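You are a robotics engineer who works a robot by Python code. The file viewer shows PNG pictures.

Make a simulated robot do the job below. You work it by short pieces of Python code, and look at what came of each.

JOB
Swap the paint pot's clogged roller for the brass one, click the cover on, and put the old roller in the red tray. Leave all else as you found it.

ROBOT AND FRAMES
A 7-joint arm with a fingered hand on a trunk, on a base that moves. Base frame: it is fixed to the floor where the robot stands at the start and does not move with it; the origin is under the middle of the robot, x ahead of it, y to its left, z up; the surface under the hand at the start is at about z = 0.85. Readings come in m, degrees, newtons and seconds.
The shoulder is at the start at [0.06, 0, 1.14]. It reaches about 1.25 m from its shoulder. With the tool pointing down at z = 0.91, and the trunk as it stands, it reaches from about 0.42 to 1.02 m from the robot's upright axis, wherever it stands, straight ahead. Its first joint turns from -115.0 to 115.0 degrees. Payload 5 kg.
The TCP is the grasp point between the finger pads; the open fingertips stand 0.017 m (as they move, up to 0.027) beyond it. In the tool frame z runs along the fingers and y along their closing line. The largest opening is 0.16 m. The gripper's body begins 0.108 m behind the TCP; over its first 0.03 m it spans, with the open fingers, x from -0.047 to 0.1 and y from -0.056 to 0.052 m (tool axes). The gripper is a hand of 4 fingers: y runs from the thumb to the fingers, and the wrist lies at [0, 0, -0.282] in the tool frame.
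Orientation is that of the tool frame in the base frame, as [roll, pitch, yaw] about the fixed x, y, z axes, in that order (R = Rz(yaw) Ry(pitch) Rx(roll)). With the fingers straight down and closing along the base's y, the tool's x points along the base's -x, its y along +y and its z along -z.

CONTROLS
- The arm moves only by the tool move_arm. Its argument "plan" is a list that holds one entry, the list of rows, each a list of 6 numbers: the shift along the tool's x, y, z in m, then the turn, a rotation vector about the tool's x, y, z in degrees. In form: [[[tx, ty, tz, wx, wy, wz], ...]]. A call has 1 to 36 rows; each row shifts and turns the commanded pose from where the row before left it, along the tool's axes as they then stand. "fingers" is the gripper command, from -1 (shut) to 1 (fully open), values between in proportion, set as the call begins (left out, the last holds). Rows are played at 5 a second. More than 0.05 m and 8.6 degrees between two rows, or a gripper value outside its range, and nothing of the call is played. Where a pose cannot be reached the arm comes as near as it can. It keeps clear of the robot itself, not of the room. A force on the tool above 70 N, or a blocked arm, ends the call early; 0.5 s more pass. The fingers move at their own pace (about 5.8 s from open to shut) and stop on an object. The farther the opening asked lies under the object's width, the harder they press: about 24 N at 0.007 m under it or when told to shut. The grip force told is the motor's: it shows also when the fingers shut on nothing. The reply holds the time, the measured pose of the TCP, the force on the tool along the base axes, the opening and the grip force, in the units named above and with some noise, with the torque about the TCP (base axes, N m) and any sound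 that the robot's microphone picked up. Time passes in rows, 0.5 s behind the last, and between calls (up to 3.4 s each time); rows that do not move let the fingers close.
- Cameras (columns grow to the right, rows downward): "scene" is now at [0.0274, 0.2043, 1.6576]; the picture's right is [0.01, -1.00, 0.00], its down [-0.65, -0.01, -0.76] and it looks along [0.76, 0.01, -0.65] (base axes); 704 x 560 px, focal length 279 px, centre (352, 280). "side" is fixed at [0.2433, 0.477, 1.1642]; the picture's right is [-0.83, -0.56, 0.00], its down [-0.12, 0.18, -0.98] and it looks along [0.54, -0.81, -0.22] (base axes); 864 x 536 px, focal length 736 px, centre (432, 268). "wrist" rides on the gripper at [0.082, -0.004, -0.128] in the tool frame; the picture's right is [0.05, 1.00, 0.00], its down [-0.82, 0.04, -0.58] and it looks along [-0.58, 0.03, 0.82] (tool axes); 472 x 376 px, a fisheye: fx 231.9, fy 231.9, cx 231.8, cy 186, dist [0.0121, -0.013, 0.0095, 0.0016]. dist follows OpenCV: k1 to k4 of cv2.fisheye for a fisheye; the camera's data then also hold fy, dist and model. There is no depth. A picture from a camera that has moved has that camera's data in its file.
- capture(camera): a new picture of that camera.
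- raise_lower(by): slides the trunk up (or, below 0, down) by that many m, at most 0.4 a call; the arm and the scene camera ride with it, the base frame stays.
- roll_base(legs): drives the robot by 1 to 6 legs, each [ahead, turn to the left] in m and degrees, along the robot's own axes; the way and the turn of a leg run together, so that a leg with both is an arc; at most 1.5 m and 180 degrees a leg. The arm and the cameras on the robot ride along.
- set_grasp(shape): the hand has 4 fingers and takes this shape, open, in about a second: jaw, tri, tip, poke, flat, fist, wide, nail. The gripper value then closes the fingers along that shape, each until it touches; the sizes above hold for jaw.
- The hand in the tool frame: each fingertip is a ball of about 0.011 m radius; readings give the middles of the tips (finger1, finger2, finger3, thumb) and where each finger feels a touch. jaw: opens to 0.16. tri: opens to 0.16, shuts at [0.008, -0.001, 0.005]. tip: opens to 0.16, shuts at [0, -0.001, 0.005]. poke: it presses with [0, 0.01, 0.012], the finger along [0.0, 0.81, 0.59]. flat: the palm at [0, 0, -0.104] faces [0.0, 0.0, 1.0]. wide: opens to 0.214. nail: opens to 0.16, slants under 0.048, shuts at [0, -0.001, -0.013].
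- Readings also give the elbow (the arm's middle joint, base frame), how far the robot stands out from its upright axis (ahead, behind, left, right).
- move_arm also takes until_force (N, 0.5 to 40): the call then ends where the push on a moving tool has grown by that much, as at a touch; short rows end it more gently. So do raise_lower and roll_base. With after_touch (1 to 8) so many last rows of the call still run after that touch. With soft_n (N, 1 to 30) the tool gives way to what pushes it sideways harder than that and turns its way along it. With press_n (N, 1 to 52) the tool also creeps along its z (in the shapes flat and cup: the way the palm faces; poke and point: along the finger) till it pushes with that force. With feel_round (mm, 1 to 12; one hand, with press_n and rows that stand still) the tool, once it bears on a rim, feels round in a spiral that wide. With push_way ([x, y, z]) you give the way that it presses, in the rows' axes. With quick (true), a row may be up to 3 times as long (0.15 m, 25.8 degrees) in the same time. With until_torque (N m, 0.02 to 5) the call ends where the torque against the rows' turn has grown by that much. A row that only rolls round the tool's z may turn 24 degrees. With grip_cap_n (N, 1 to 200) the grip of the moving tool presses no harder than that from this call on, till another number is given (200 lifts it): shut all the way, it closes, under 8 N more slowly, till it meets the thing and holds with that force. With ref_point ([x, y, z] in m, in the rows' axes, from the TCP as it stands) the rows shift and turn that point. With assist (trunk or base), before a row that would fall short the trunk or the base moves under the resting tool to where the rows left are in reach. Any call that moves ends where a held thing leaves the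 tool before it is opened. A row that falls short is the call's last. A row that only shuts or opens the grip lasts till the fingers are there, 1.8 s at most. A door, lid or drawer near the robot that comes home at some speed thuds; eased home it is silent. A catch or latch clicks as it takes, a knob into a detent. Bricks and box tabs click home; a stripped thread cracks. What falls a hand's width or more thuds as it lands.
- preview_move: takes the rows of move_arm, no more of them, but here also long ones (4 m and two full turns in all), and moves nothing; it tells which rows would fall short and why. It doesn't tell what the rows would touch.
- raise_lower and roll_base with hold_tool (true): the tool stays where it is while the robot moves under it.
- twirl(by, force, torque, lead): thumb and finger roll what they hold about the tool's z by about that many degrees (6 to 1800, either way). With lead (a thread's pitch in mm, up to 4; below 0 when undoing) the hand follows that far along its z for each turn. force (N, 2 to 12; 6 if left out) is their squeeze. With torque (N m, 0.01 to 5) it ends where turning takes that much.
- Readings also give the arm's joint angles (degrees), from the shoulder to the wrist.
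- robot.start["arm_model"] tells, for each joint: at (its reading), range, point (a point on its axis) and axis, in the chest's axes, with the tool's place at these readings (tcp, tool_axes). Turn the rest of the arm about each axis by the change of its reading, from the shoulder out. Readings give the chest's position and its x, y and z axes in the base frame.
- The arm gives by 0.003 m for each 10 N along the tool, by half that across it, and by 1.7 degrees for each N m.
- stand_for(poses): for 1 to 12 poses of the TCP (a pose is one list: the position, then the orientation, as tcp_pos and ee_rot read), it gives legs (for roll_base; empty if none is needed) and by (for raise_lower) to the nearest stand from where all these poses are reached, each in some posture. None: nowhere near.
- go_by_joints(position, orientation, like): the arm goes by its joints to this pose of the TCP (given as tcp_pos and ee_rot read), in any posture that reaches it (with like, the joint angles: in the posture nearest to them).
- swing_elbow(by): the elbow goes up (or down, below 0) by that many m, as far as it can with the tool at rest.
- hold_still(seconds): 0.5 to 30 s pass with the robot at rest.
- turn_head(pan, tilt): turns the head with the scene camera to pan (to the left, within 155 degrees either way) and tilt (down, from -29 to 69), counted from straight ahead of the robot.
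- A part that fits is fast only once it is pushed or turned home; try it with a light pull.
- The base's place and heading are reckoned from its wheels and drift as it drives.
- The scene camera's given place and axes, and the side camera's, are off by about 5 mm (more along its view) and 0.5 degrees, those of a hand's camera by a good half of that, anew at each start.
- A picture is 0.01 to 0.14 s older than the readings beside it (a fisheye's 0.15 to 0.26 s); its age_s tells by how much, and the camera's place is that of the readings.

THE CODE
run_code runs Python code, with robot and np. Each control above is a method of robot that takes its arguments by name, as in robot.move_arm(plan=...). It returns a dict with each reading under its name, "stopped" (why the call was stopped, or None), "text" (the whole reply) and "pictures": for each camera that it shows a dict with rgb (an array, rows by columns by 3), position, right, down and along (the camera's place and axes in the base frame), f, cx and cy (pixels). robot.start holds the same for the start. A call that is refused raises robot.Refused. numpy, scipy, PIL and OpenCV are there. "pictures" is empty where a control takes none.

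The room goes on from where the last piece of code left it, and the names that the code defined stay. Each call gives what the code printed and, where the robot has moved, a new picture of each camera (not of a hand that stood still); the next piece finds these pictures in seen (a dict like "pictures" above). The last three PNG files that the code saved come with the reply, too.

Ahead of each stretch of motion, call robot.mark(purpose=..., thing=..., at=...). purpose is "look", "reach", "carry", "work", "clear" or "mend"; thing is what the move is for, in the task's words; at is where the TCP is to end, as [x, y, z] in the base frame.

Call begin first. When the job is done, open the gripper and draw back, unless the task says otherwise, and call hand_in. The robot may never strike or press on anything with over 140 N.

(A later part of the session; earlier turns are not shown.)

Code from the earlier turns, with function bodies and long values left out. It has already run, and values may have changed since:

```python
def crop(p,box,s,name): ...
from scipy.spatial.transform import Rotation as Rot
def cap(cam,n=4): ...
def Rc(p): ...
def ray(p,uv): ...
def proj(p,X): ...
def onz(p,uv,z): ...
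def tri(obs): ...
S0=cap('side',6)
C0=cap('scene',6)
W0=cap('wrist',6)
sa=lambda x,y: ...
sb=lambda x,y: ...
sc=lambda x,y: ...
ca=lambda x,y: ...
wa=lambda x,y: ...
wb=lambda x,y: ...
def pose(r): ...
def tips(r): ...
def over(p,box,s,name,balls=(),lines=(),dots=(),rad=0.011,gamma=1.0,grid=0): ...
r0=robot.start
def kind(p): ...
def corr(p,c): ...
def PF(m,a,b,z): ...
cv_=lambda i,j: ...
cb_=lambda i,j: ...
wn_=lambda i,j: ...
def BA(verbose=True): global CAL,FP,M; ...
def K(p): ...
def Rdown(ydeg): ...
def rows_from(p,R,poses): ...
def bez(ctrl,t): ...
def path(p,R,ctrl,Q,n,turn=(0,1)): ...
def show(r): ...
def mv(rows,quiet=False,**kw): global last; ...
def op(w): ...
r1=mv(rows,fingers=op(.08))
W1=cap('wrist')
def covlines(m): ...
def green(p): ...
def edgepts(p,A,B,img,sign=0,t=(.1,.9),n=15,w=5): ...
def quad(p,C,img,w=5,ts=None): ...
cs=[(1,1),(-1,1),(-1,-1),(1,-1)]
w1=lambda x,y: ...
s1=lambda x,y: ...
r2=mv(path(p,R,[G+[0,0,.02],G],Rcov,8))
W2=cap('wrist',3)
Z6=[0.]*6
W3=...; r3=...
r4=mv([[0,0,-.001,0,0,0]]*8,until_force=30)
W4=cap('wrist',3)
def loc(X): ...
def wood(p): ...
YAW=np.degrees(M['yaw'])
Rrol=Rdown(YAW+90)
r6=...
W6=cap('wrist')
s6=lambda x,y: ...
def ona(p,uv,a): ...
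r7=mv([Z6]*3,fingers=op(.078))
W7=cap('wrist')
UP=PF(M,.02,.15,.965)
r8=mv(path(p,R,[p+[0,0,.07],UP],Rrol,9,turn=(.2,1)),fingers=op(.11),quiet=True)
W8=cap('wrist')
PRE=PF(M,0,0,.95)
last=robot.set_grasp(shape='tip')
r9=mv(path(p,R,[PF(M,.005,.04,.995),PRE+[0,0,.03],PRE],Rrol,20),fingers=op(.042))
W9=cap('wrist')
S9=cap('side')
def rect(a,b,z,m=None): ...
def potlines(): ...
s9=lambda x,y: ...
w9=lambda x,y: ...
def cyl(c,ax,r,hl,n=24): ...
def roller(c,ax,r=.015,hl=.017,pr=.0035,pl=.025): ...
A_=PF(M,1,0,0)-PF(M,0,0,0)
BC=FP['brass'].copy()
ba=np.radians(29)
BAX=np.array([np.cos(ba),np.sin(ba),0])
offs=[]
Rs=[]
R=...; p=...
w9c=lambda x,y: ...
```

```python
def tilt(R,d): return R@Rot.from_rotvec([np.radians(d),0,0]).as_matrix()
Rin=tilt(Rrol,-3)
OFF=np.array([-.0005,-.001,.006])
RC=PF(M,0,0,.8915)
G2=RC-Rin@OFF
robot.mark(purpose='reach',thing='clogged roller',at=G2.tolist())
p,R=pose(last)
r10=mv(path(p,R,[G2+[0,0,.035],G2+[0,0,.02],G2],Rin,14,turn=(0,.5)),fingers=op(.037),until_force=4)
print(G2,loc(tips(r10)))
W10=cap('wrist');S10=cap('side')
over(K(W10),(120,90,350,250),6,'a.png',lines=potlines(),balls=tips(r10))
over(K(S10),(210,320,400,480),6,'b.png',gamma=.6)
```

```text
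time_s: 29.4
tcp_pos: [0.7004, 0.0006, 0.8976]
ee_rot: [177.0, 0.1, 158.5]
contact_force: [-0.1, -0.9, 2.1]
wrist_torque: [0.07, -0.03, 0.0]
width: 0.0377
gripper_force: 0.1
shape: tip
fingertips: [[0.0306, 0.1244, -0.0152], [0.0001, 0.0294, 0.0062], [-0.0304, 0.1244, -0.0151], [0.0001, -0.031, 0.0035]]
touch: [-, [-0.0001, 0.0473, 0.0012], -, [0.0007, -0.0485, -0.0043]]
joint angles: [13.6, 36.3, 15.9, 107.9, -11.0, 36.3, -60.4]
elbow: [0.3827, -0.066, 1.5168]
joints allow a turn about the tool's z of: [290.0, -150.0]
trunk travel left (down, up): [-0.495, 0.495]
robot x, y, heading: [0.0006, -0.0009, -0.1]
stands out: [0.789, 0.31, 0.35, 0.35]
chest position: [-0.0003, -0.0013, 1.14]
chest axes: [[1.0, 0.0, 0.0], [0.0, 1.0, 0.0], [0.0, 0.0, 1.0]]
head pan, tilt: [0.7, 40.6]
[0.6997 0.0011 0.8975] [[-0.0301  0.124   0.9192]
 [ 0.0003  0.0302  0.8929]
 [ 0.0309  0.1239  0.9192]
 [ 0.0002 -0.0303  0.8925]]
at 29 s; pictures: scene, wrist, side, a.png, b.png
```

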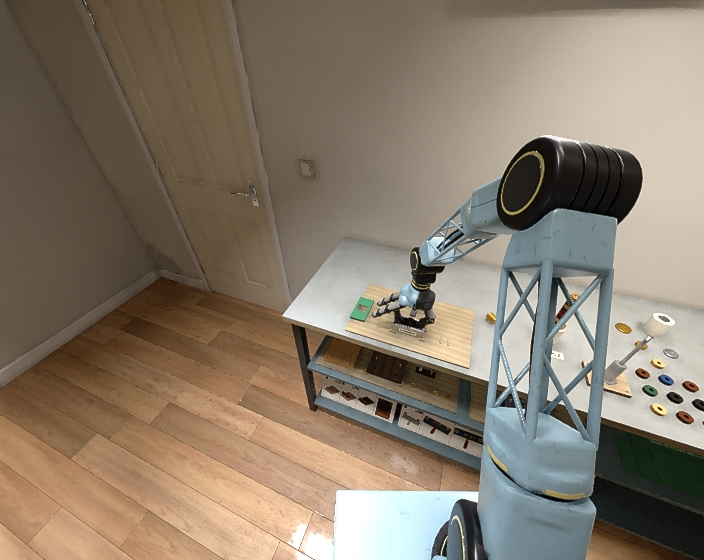

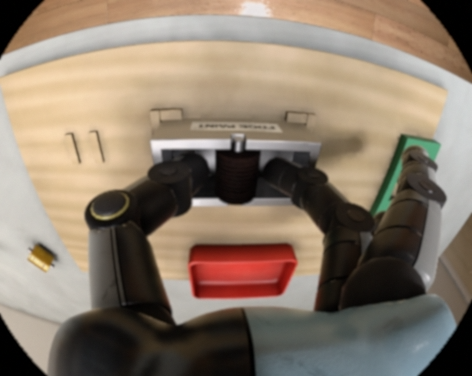

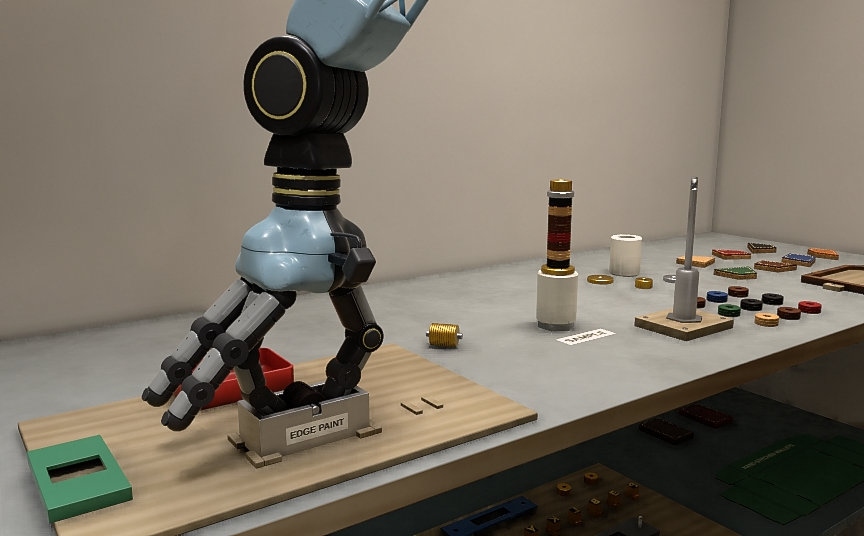

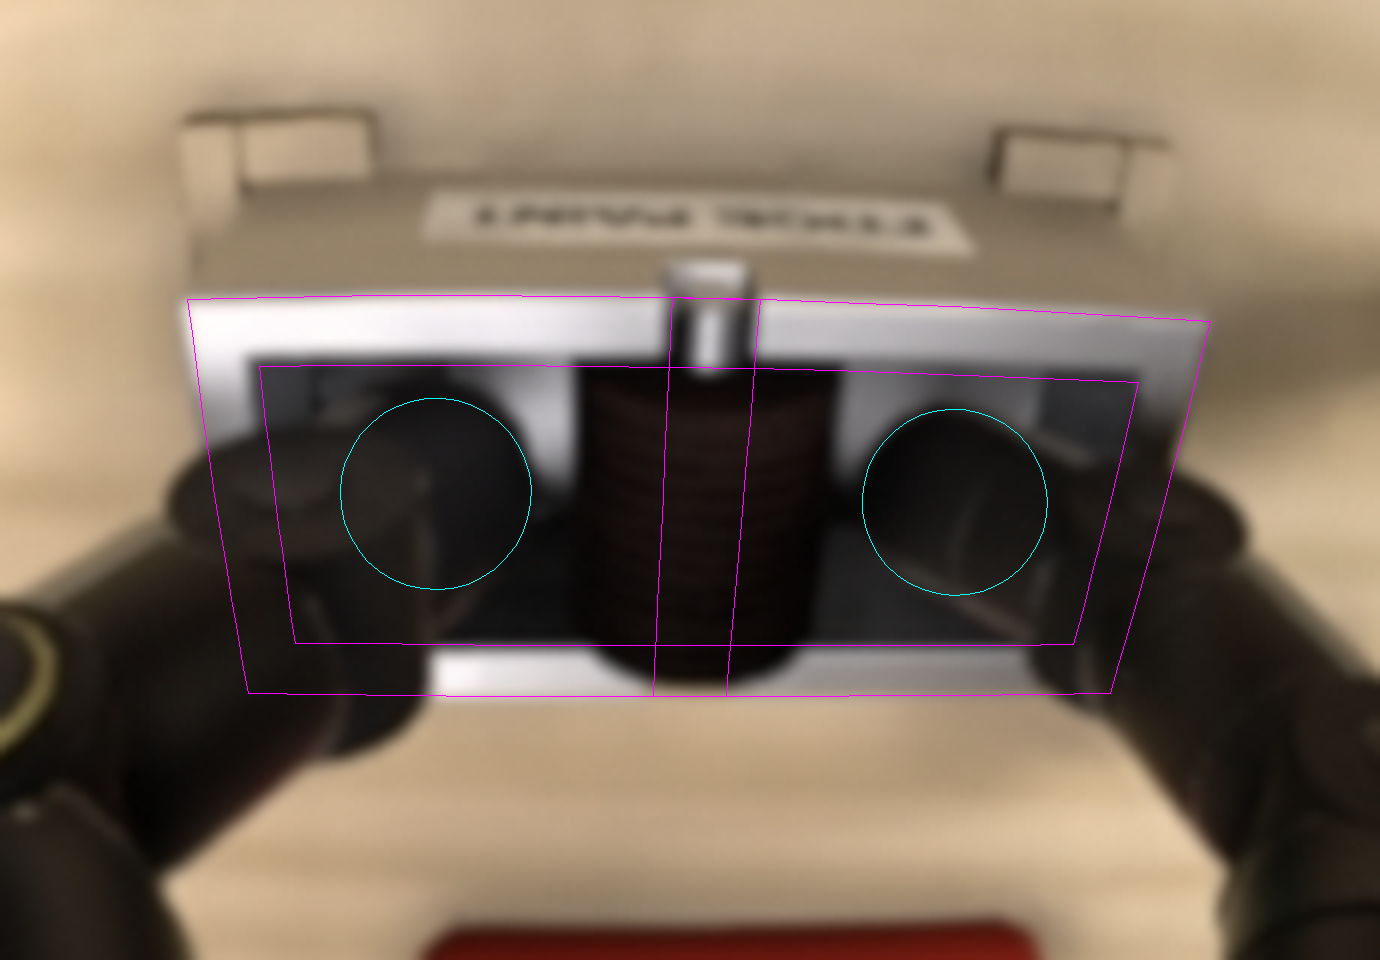

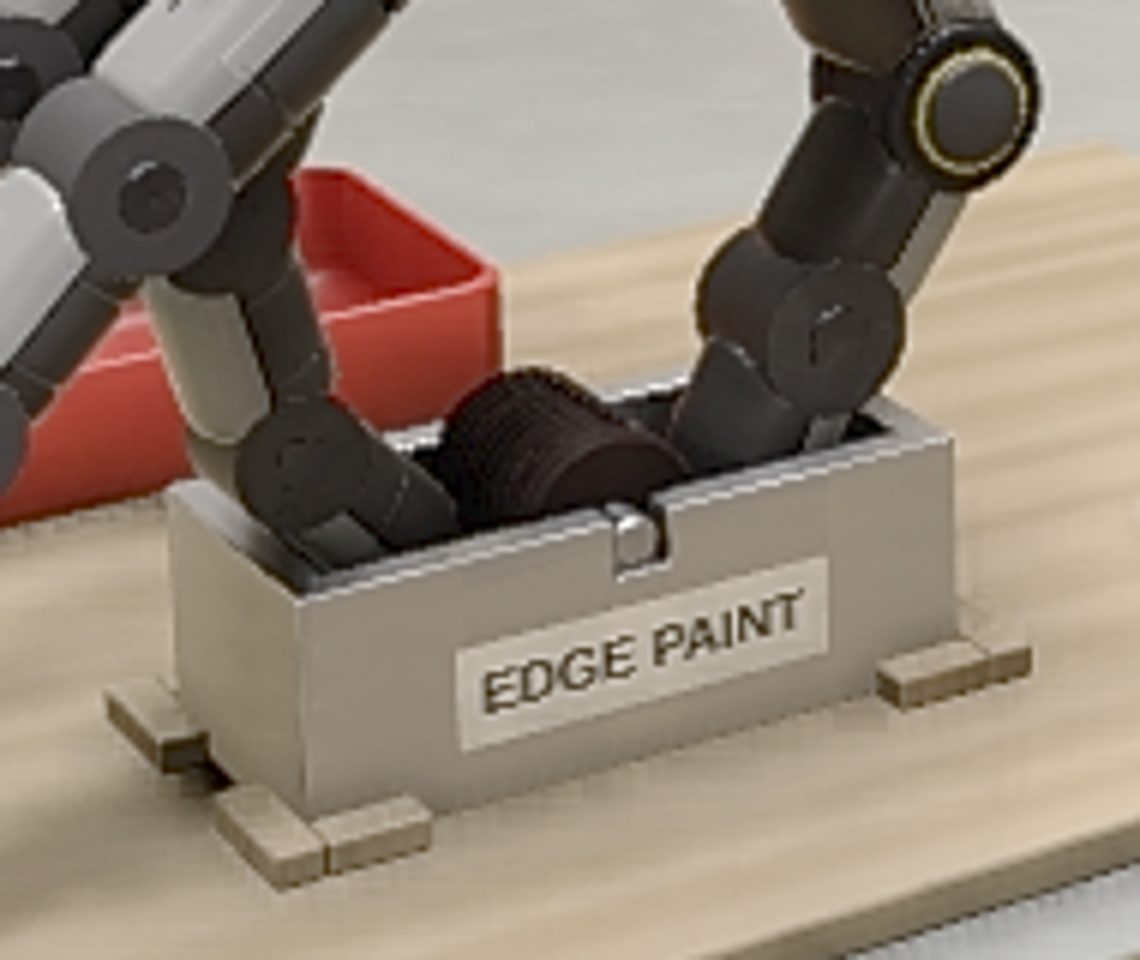

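```python
r11=mv([Z6]*4,fingers=op(.018),grip_cap_n=14)
W11=cap('wrist');S11=cap('side')
over(K(W11),(120,90,350,250),6,'a.png',lines=potlines(),balls=tips(r11))
REST=PF(M,-.005,-.1313,.8725)
if .022<r11['width']<.033 and r11['gripper_force']>8:
    robot.mark(purpose='carry',thing='clogged roller',at=(REST-Rin@OFF).tolist())
    p,R=pose(last)
    r12=mv(path(p,R,[p+[0,0,.026]],R,7),until_force=12)
    W12=cap('wrist');S12=cap('side')
    over(K(W12),(120,90,350,250),6,'b.png',lines=potlines(),balls=tips(r12))
    over(K(S12),(210,300,400,480),6,'c.png',gamma=.6)
```

```text
time_s: 31.5
tcp_pos: [0.6994, 0.0005, 0.8961]
ee_rot: [177.1, 0.0, 158.6]
contact_force: [-0.7, -1.1, 0.1]
mean force: [-0.16, -0.17, 0.29]
wrist_torque: [0.02, 0.02, -0.02]
width: 0.0259
gripper_force: 14.1
shape: tip
fingertips: [[0.0305, 0.1006, 0.0033], [-0.0002, 0.0229, 0.0057], [-0.0298, 0.0986, 0.003], [0.0, -0.0251, 0.0039]]
touch: [-, [0.0002, 0.015, 0.0055], -, [0.0002, -0.0151, 0.004]]
joint angles: [13.4, 36.4, 15.8, 107.9, -11.1, 36.3, -60.3]
elbow: [0.3824, -0.0646, 1.5177]
joints allow a turn about the tool's z of: [290.0, -150.0]
trunk travel left (down, up): [-0.495, 0.495]
robot x, y, heading: [0.0006, -0.0009, -0.1]
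stands out: [0.779, 0.31, 0.35, 0.35]
chest position: [-0.0001, -0.0013, 1.14]
chest axes: [[1.0, 0.0, -0.0002], [0.0, 1.0, 0.0], [0.0002, 0.0, 1.0]]
head pan, tilt: [0.7, 40.6]
time_s: 33.2
tcp_pos: [0.7015, 0.0003, 0.9225]
ee_rot: [177.1, 0.0, 158.6]
contact_force: [0.7, 0.6, -2.2]
wrist_torque: [-0.02, 0.03, 0.03]
width: 0.0259
gripper_force: 14.6
shape: tip
fingertips: [[0.0302, 0.0983, 0.0037], [-0.0002, 0.0229, 0.0057], [-0.0301, 0.0956, 0.0047], [0.0004, -0.0239, 0.0043]]
touch: [-, [-0.0003, 0.0152, 0.0044], -, [-0.0002, -0.015, 0.0042]]
joint angles: [14.0, 34.3, 16.5, 107.5, -10.4, 38.8, -60.7]
elbow: [0.3685, -0.0648, 1.5288]
joints allow a turn about the tool's z of: [290.0, -150.0]
trunk travel left (down, up): [-0.495, 0.495]
robot x, y, heading: [0.0006, -0.0009, -0.1]
stands out: [0.778, 0.31, 0.35, 0.35]
chest position: [-0.0, -0.0012, 1.14]
chest axes: [[1.0, 0.0, -0.0002], [0.0, 1.0, -0.0001], [0.0002, 0.0001, 1.0]]
head pan, tilt: [0.7, 40.6]
at 33 s; pictures: scene, wrist, side, a.png, b.png, c.png
```

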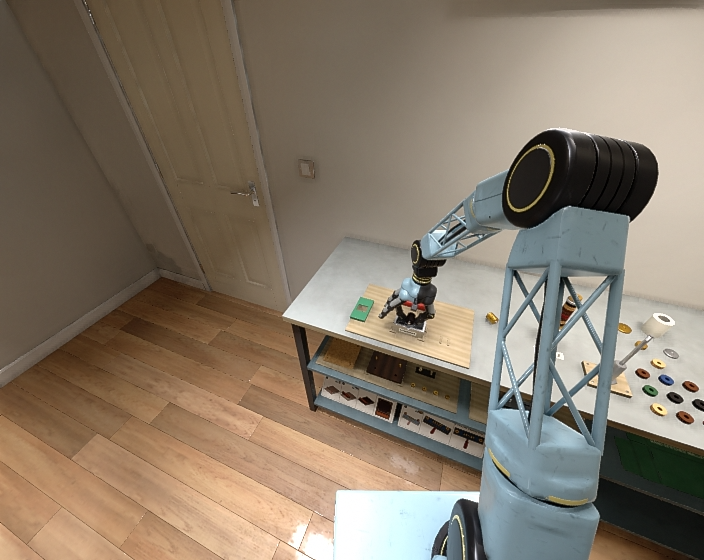

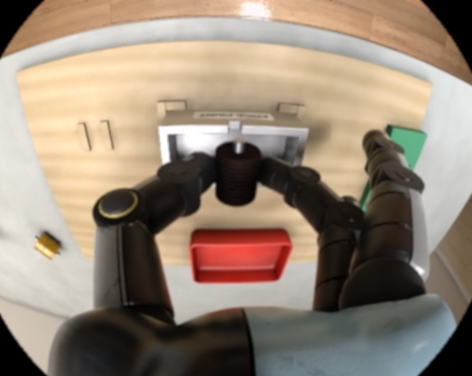

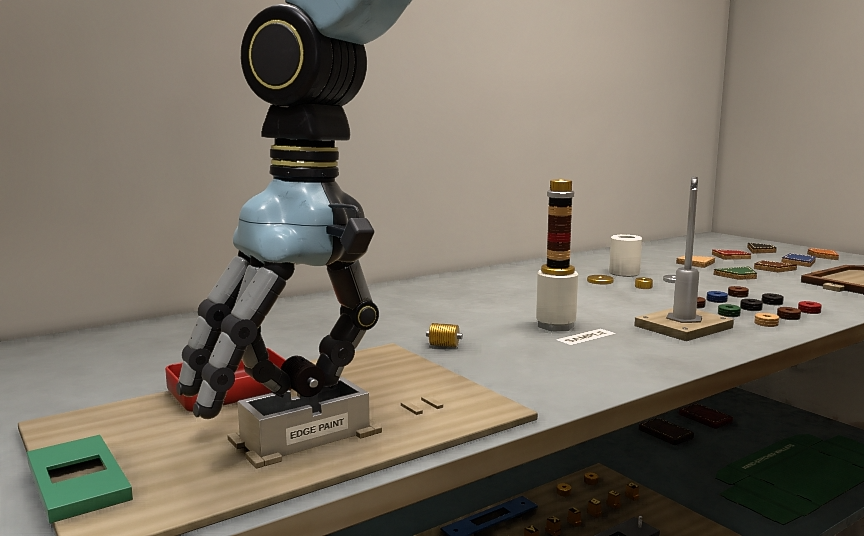

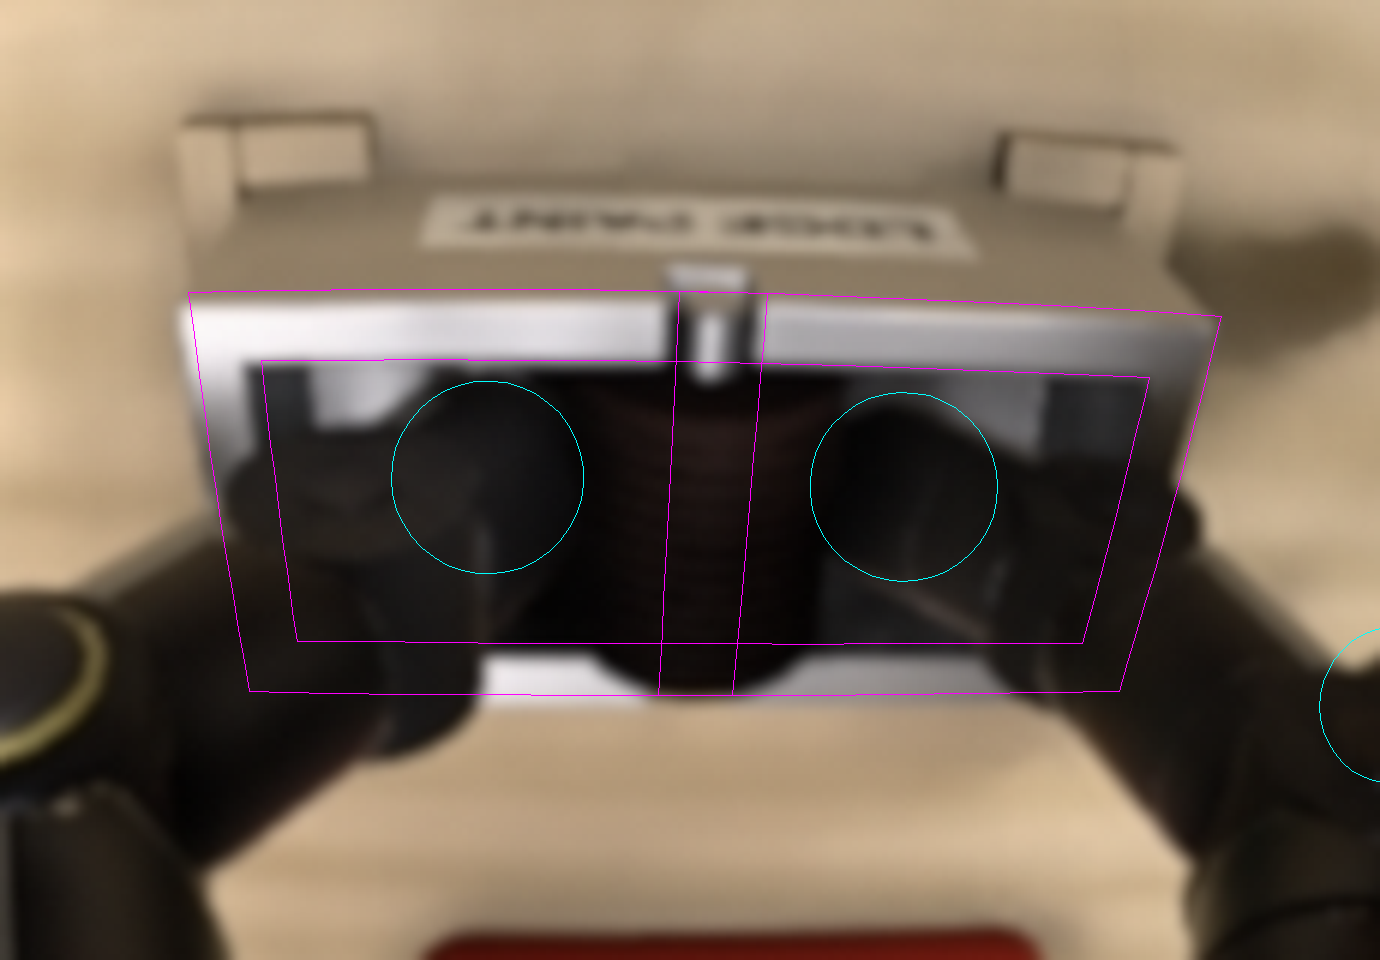

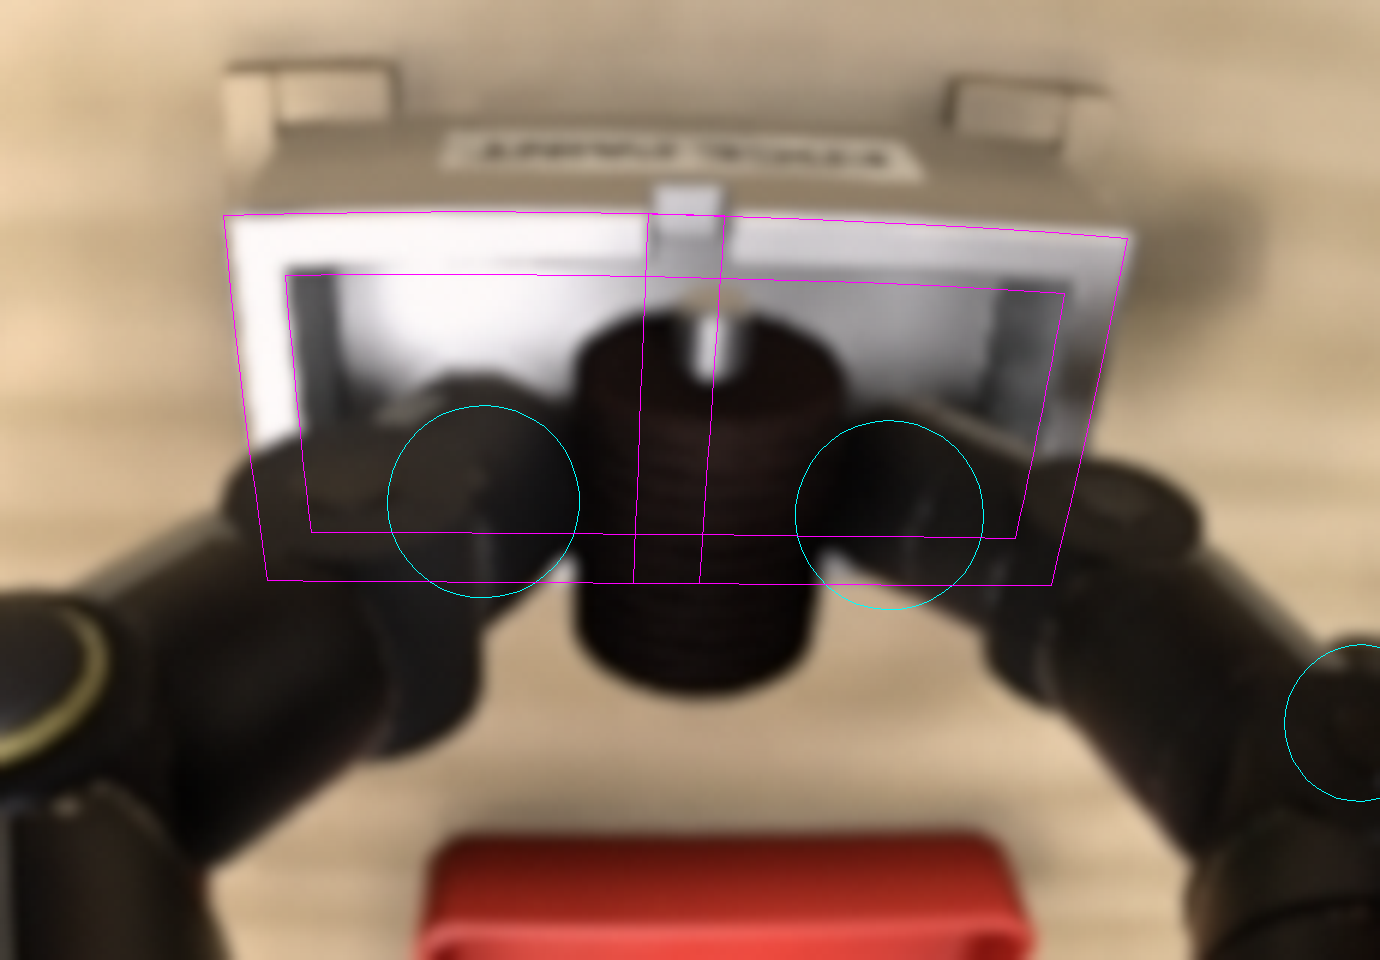

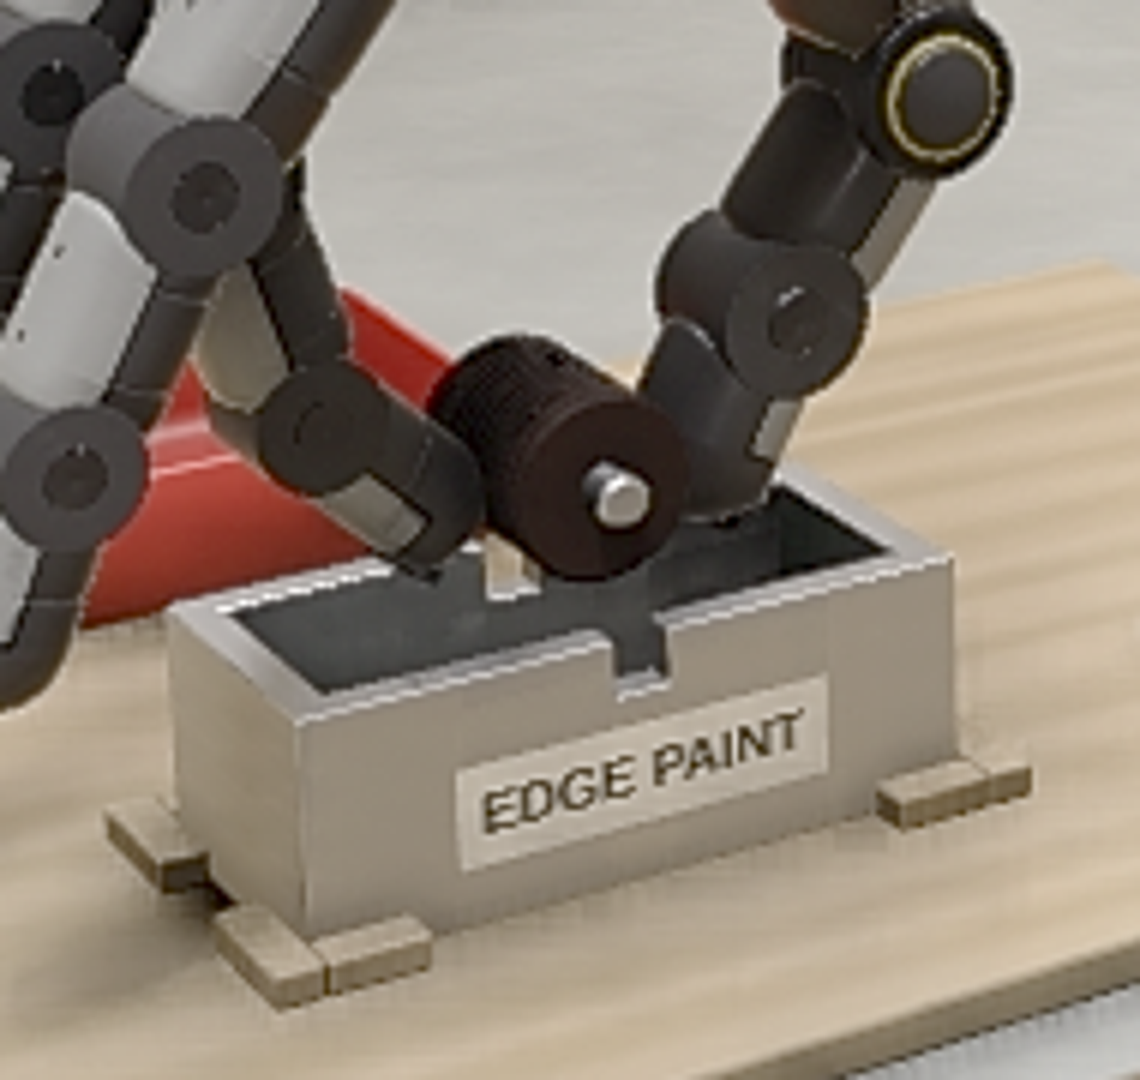

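```python
s9b=lambda x,y:(410+x/16,310+y/16)
a=onz(K(S9),s9b(258,379),.8645); b=onz(K(S9),s9b(838,418),.8645)
print(a,b,(a+b)/2,np.linalg.norm(a-b),np.degrees(np.arctan2(*(a-b)[1::-1])))
Rpark=tilt(Rdown(125),-3)
OFF=np.array([0,-.0005,.005])
PARK=PF(M,.14,-.155,.8725)
G3=PARK-Rpark@OFF
robot.mark(purpose='carry',thing='clogged roller',at=G3.tolist())
p,R=pose(last)
rows=path(p,R,[p+[0,0,.05],G3+[0,0,.13],G3+[0,0,.09],G3+[0,0,.008]],Rpark,20,turn=(.05,.7))
# clearance of idle fingertips along the way
q,Q=p.copy(),R.copy()
for row in rows:
    q=q+Q@row[:3]; Q=Q@Rot.from_rotvec(np.radians(row[3:])).as_matrix(); print(loc(q),loc(q+Q@[.03,.098,.004]),loc(q+Q@[-.03,.098,.004]))
print(robot.preview_move(plan=[rows])['text'])
```

```text
[ 0.7741 -0.314   0.8645] [ 0.7278 -0.3322  0.8645] [ 0.751  -0.3231  0.8645] 0.04974743074780554 21.437482911156096
[0.0015 0.0005 0.9246] [-0.0285  0.0986  0.9256] [0.0315 0.0986 0.9256]
[ 0.0027 -0.0008  0.9303] [-0.0289  0.0968  0.9313] [0.0311 0.0978 0.9313]
[ 0.0064 -0.0049  0.9381] [-0.0297  0.0911  0.939 ] [0.0302 0.0949 0.939 ]
[ 0.0128 -0.0121  0.9461] [-0.03    0.0811  0.9471] [0.0295 0.0891 0.9471]
[ 0.0215 -0.0219  0.9537] [-0.0294  0.0672  0.9547] [0.0291 0.0804 0.9547]
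[ 0.0321 -0.0338  0.9605] [-0.0276  0.0496  0.9616] [0.0292 0.0687 0.9616]
[ 0.0441 -0.0474  0.9665] [-0.0244  0.0289  0.9675] [0.03   0.0542 0.9675]
[ 0.0573 -0.0622  0.9713] [-0.0194  0.0059  0.9724] [0.0318 0.0372 0.9723]
[ 0.0713 -0.0779  0.9747] [-0.0125 -0.0187  0.9758] [0.0349 0.018  0.9757]
[ 0.0857 -0.094   0.9762] [-0.0037 -0.0438  0.9773] [ 0.0397 -0.0024  0.9773]
[ 0.1001 -0.1102  0.9753] [ 0.0066 -0.0682  0.9764] [ 0.0461 -0.023   0.9764]
[ 0.1139 -0.1258  0.9709] [ 0.0176 -0.0904  0.972 ] [ 0.0539 -0.0426  0.972 ]
[ 0.1259 -0.1392  0.9615] [ 0.0281 -0.1083  0.9626] [ 0.0621 -0.0589  0.9626]
[ 0.134  -0.1483  0.947 ] [ 0.0357 -0.119   0.9481] [ 0.0689 -0.0691  0.9481]
[ 0.1379 -0.1527  0.9307] [ 0.0396 -0.1234  0.9319] [ 0.0728 -0.0734  0.9319]
[ 0.1393 -0.1543  0.9157] [ 0.041  -0.125   0.9168] [ 0.0742 -0.075   0.9168]
[ 0.1397 -0.1548  0.9032] [ 0.0414 -0.1255  0.9043] [ 0.0746 -0.0755  0.9043]
[ 0.1398 -0.1549  0.8937] [ 0.0415 -0.1256  0.8948] [ 0.0747 -0.0756  0.8948]
[ 0.1398 -0.1549  0.8876] [ 0.0415 -0.1256  0.8888] [ 0.0747 -0.0756  0.8888]
[ 0.1398 -0.1549  0.8855] [ 0.0415 -0.1256  0.8867] [ 0.0747 -0.0756  0.8867]
every row is in reach
fingertips at the last pose, as now bent (base frame): [[0.691, -0.132, 0.887], [0.758, -0.176, 0.88], [0.742, -0.1, 0.886], [0.785, -0.215, 0.88]]
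at 33 s; pictures: scene, wrist, side
```

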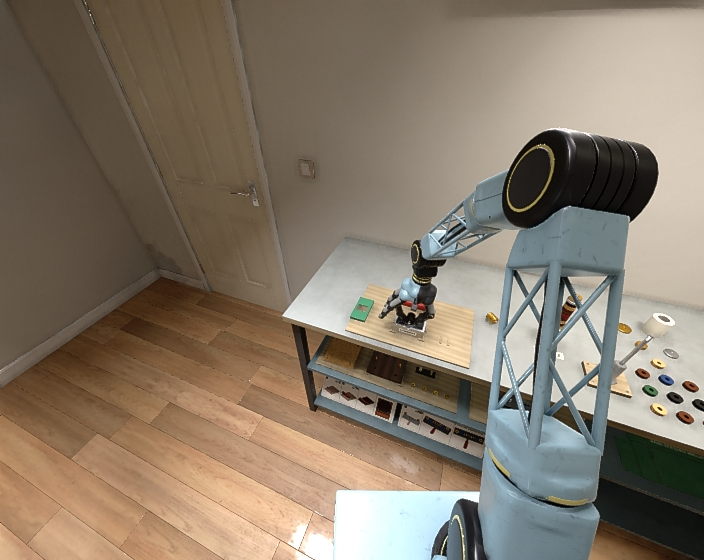

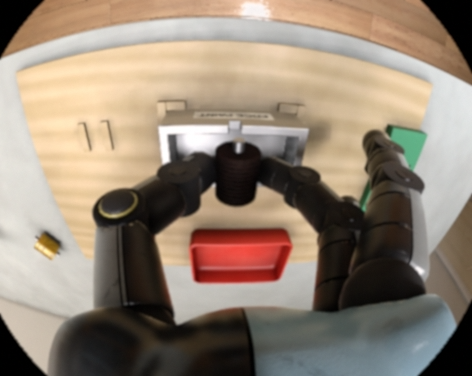

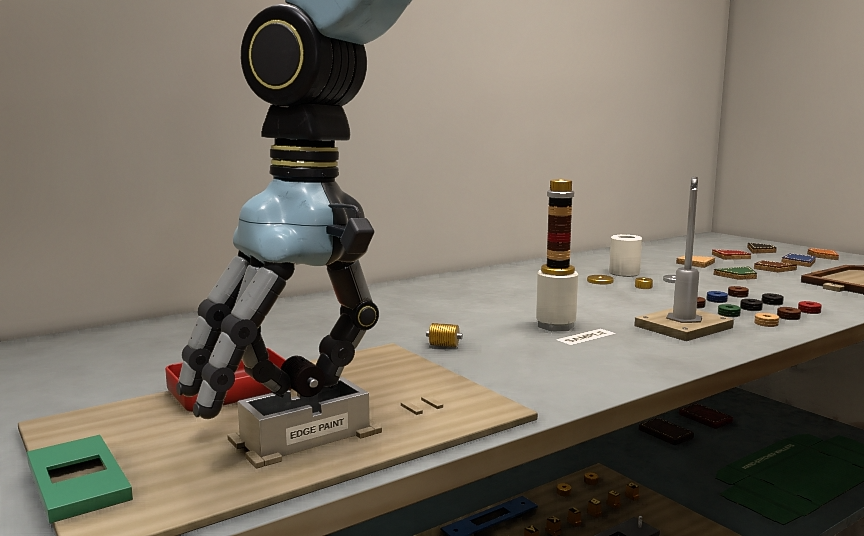

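```python
print('sample top',tri([(K(S0),(561,181)),(K(C0),(576,296))]),'base',tri([(K(S0),(557,322)),(K(C0),(547,338))]))
Rcov=Rdown(YAW+180)
Rpark=tilt(Rcov,-2)
PARK=PF(M,.135,-.12,.8725)
G3=PARK-Rpark@OFF
robot.mark(purpose='carry',thing='clogged roller',at=G3.tolist())
p,R=pose(last)
rows=path(p,R,[p+[0,0,.05],G3+[0,0,.12],G3+[0,0,.09],G3+[0,0,.007]],Rpark,23,turn=(.03,.76))
q,Q=p.copy(),R.copy(); dm=1
for row in rows:
    q=q+Q@row[:3]; Q=Q@Rot.from_rotvec(np.radians(row[3:])).as_matrix()
    for x in (-.03,.03):
        l=loc(q+Q@[x,.098,.004]); dm=min(dm,np.linalg.norm(np.maximum([abs(l[0])-.027,abs(l[1])-.055,l[2]-.897],0)))
print(dm,np.abs(rows).max(0))
assert dm>.025
r13=mv(rows,quiet=True); print(r13['tcp_pos'],r13['stopped'],r13['width'])
W13=cap('wrist',2)
if r13['stopped'] is None:
    p,R=pose(last)
    r14=mv([list(R.T@[0,0,-.001])+[0,0,0]]*11,until_force=2.5)
S14=cap('side');W14=cap('wrist')
over(K(S14),(250,270,420,400),7,'a.png',gamma=.6)
over(K(W14),(120,90,350,250),6,'b.png',gamma=.7)
```

```text
sample top (array([ 0.6634, -0.4879,  1.0632]), [array([-0.3, -0.1]), array([0.1, 0.1])]) base (array([ 0.6623, -0.4895,  0.8571]), [array([-0.7, -0.4]), array([0.1, 0.3])])
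0.03625865193037157 [0.0069 0.0167 0.0132 0.0629 0.3425 8.0045]
[0.7801, -0.1616, 0.8847] None 0.0259
time_s: 40.1
tcp_pos: [0.7798, -0.1598, 0.879]
ee_rot: [177.7, 0.4, -111.4]
contact_force: [-0.2, 0.0, -2.1]
wrist_torque: [-0.01, -0.04, 0.0]
width: 0.0259
gripper_force: 13.7
shape: tip
fingertips: [[0.0302, 0.0983, 0.0037], [-0.0002, 0.0229, 0.0057], [-0.0301, 0.0956, 0.0047], [0.0004, -0.0239, 0.0043]]
touch: [-, [0.0, 0.0147, 0.0051], -, [-0.0004, -0.015, 0.0043]]
joint angles: [34.8, 51.3, 33.9, 88.4, -32.2, 52.6, -148.8]
elbow: [0.4131, -0.2156, 1.4226]
joints allow a turn about the tool's z of: [360.0, -40.0]
trunk travel left (down, up): [-0.495, 0.495]
robot x, y, heading: [0.0006, -0.0009, -0.1]
stands out: [0.861, 0.31, 0.35, 0.35]
chest position: [-0.0001, -0.0014, 1.14]
chest axes: [[1.0, 0.0, -0.0002], [0.0, 1.0, 0.0001], [0.0002, -0.0001, 1.0]]
head pan, tilt: [0.7, 40.6]
stopped in row 8: the force on the tool changed by as much as was asked; the commanded pose now lies on the row's line, as far along as the tool got
at 40 s; pictures: scene, wrist, side, a.png, b.png
```

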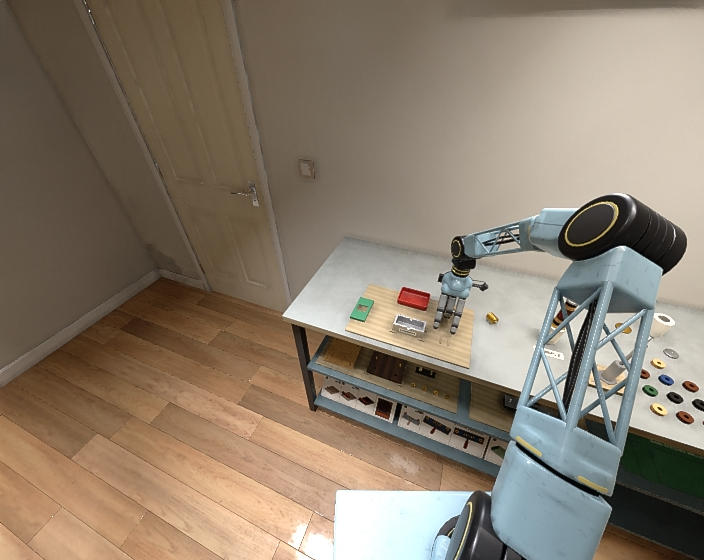

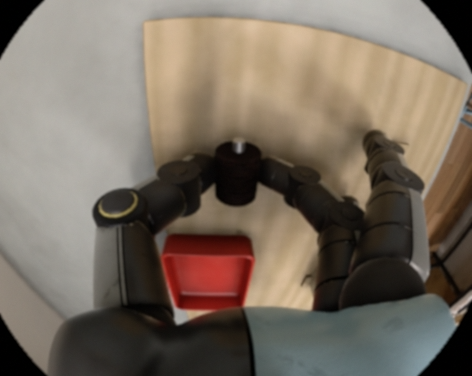

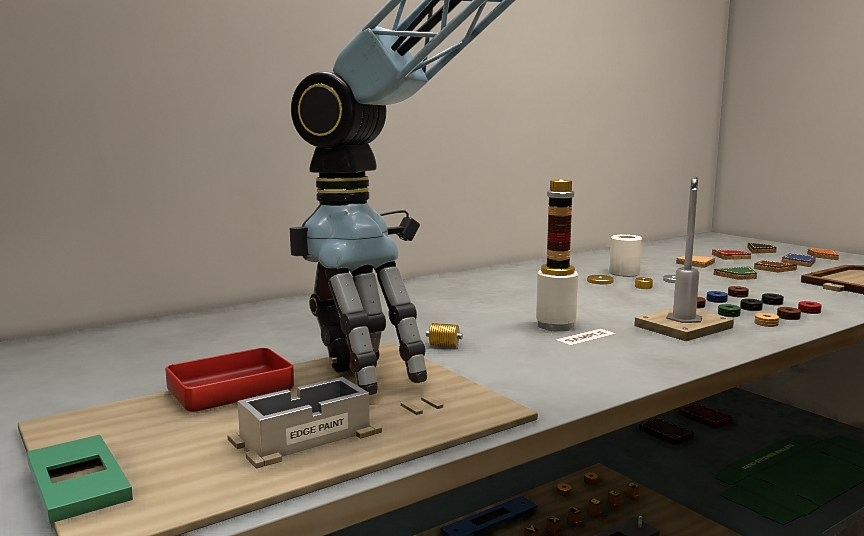

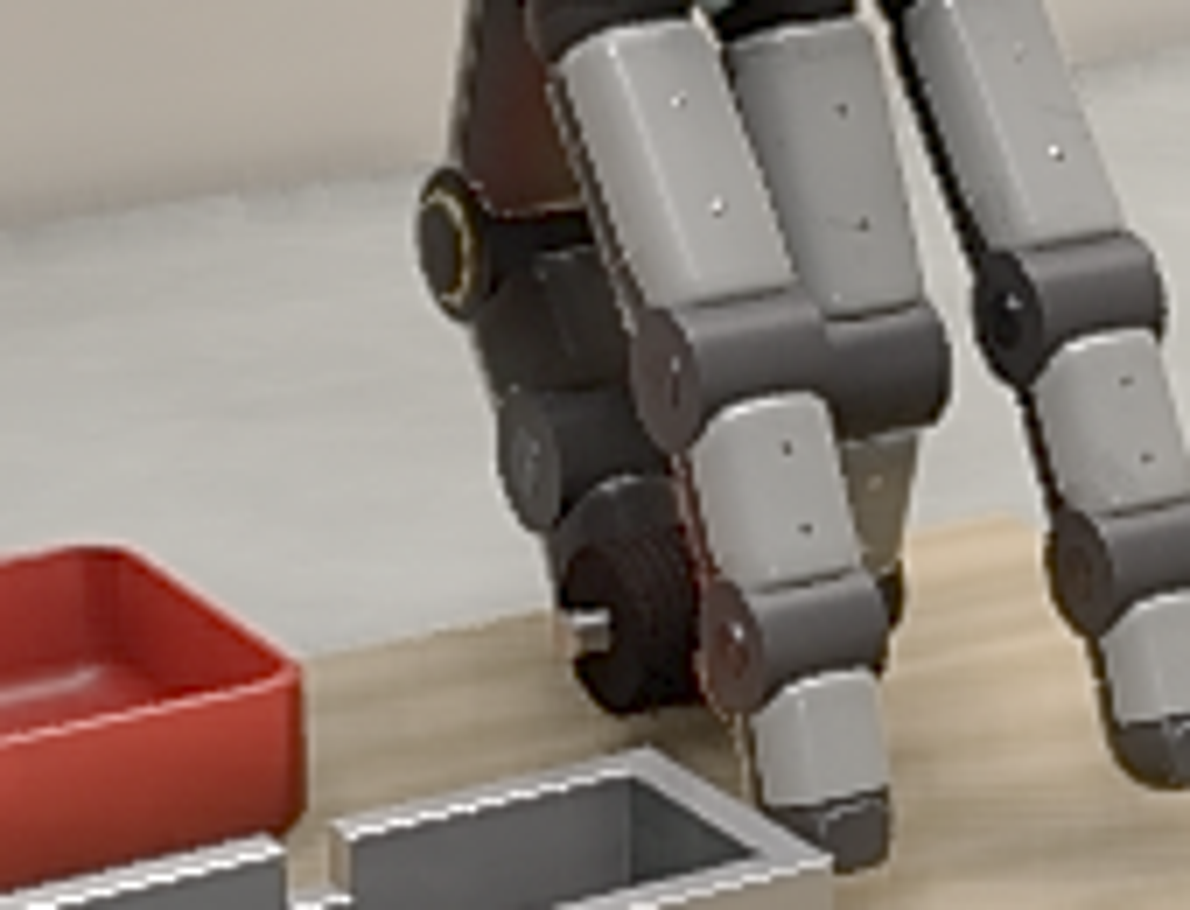

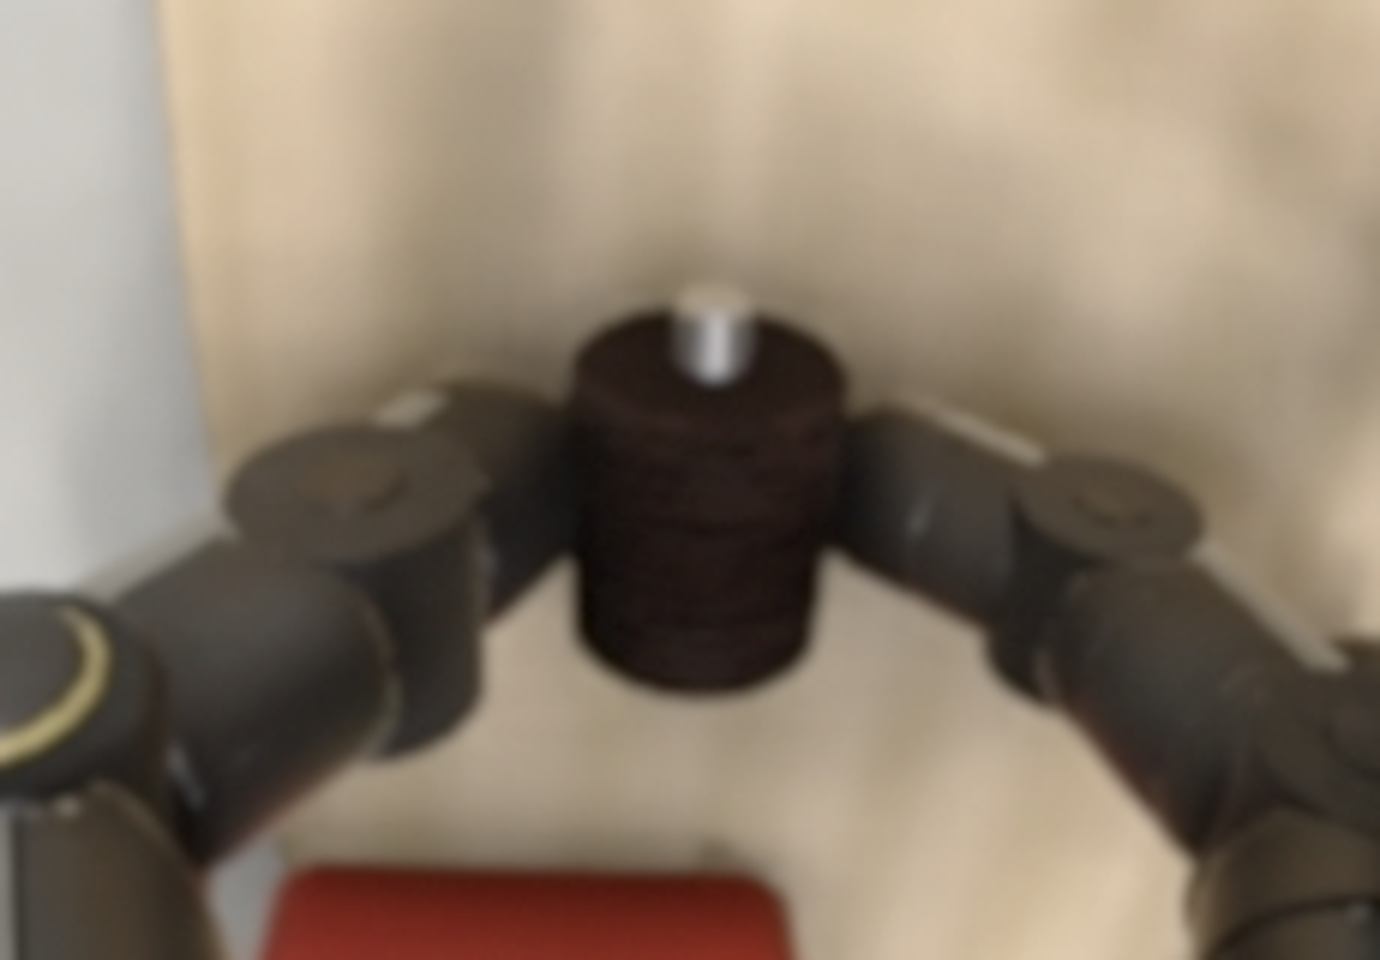

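```python
robot.mark(purpose='clear',thing='clogged roller',at=(G3+[0,0,.05]).tolist())
r15=mv([[0,0,.0005,0,0,0]]+[Z6]*4,fingers=op(.046))
W15=cap('wrist');S15=cap('side')
over(K(W15),(120,90,350,250),6,'b.png',gamma=.7)
```

```text
time_s: 42.6
tcp_pos: [0.7795, -0.1599, 0.8795]
ee_rot: [178.0, 0.5, -111.4]
contact_force: [1.5, -0.7, 2.1]
mean force: [0.39, -0.18, 2.57]
wrist_torque: [-0.07, -0.11, 0.03]
width: 0.0457
gripper_force: 0.1
shape: tip
fingertips: [[0.0303, 0.1247, -0.0152], [-0.0002, 0.0341, 0.0059], [-0.0293, 0.1249, -0.0148], [0.0005, -0.0364, 0.005]]
touch: [-, -, -, [0.0052, -0.0397, 0.0183]]
joint angles: [34.8, 51.2, 33.8, 88.7, -32.3, 52.3, -148.6]
elbow: [0.4143, -0.2136, 1.4272]
joints allow a turn about the tool's z of: [360.0, -40.0]
trunk travel left (down, up): [-0.495, 0.495]
robot x, y, heading: [0.0006, -0.0009, -0.1]
stands out: [0.867, 0.31, 0.35, 0.35]
chest position: [-0.0002, -0.0013, 1.14]
chest axes: [[1.0, 0.0, 0.0], [0.0, 1.0, 0.0], [0.0, 0.0, 1.0]]
head pan, tilt: [0.7, 40.6]
at 43 s; pictures: scene, wrist, side, b.png
```

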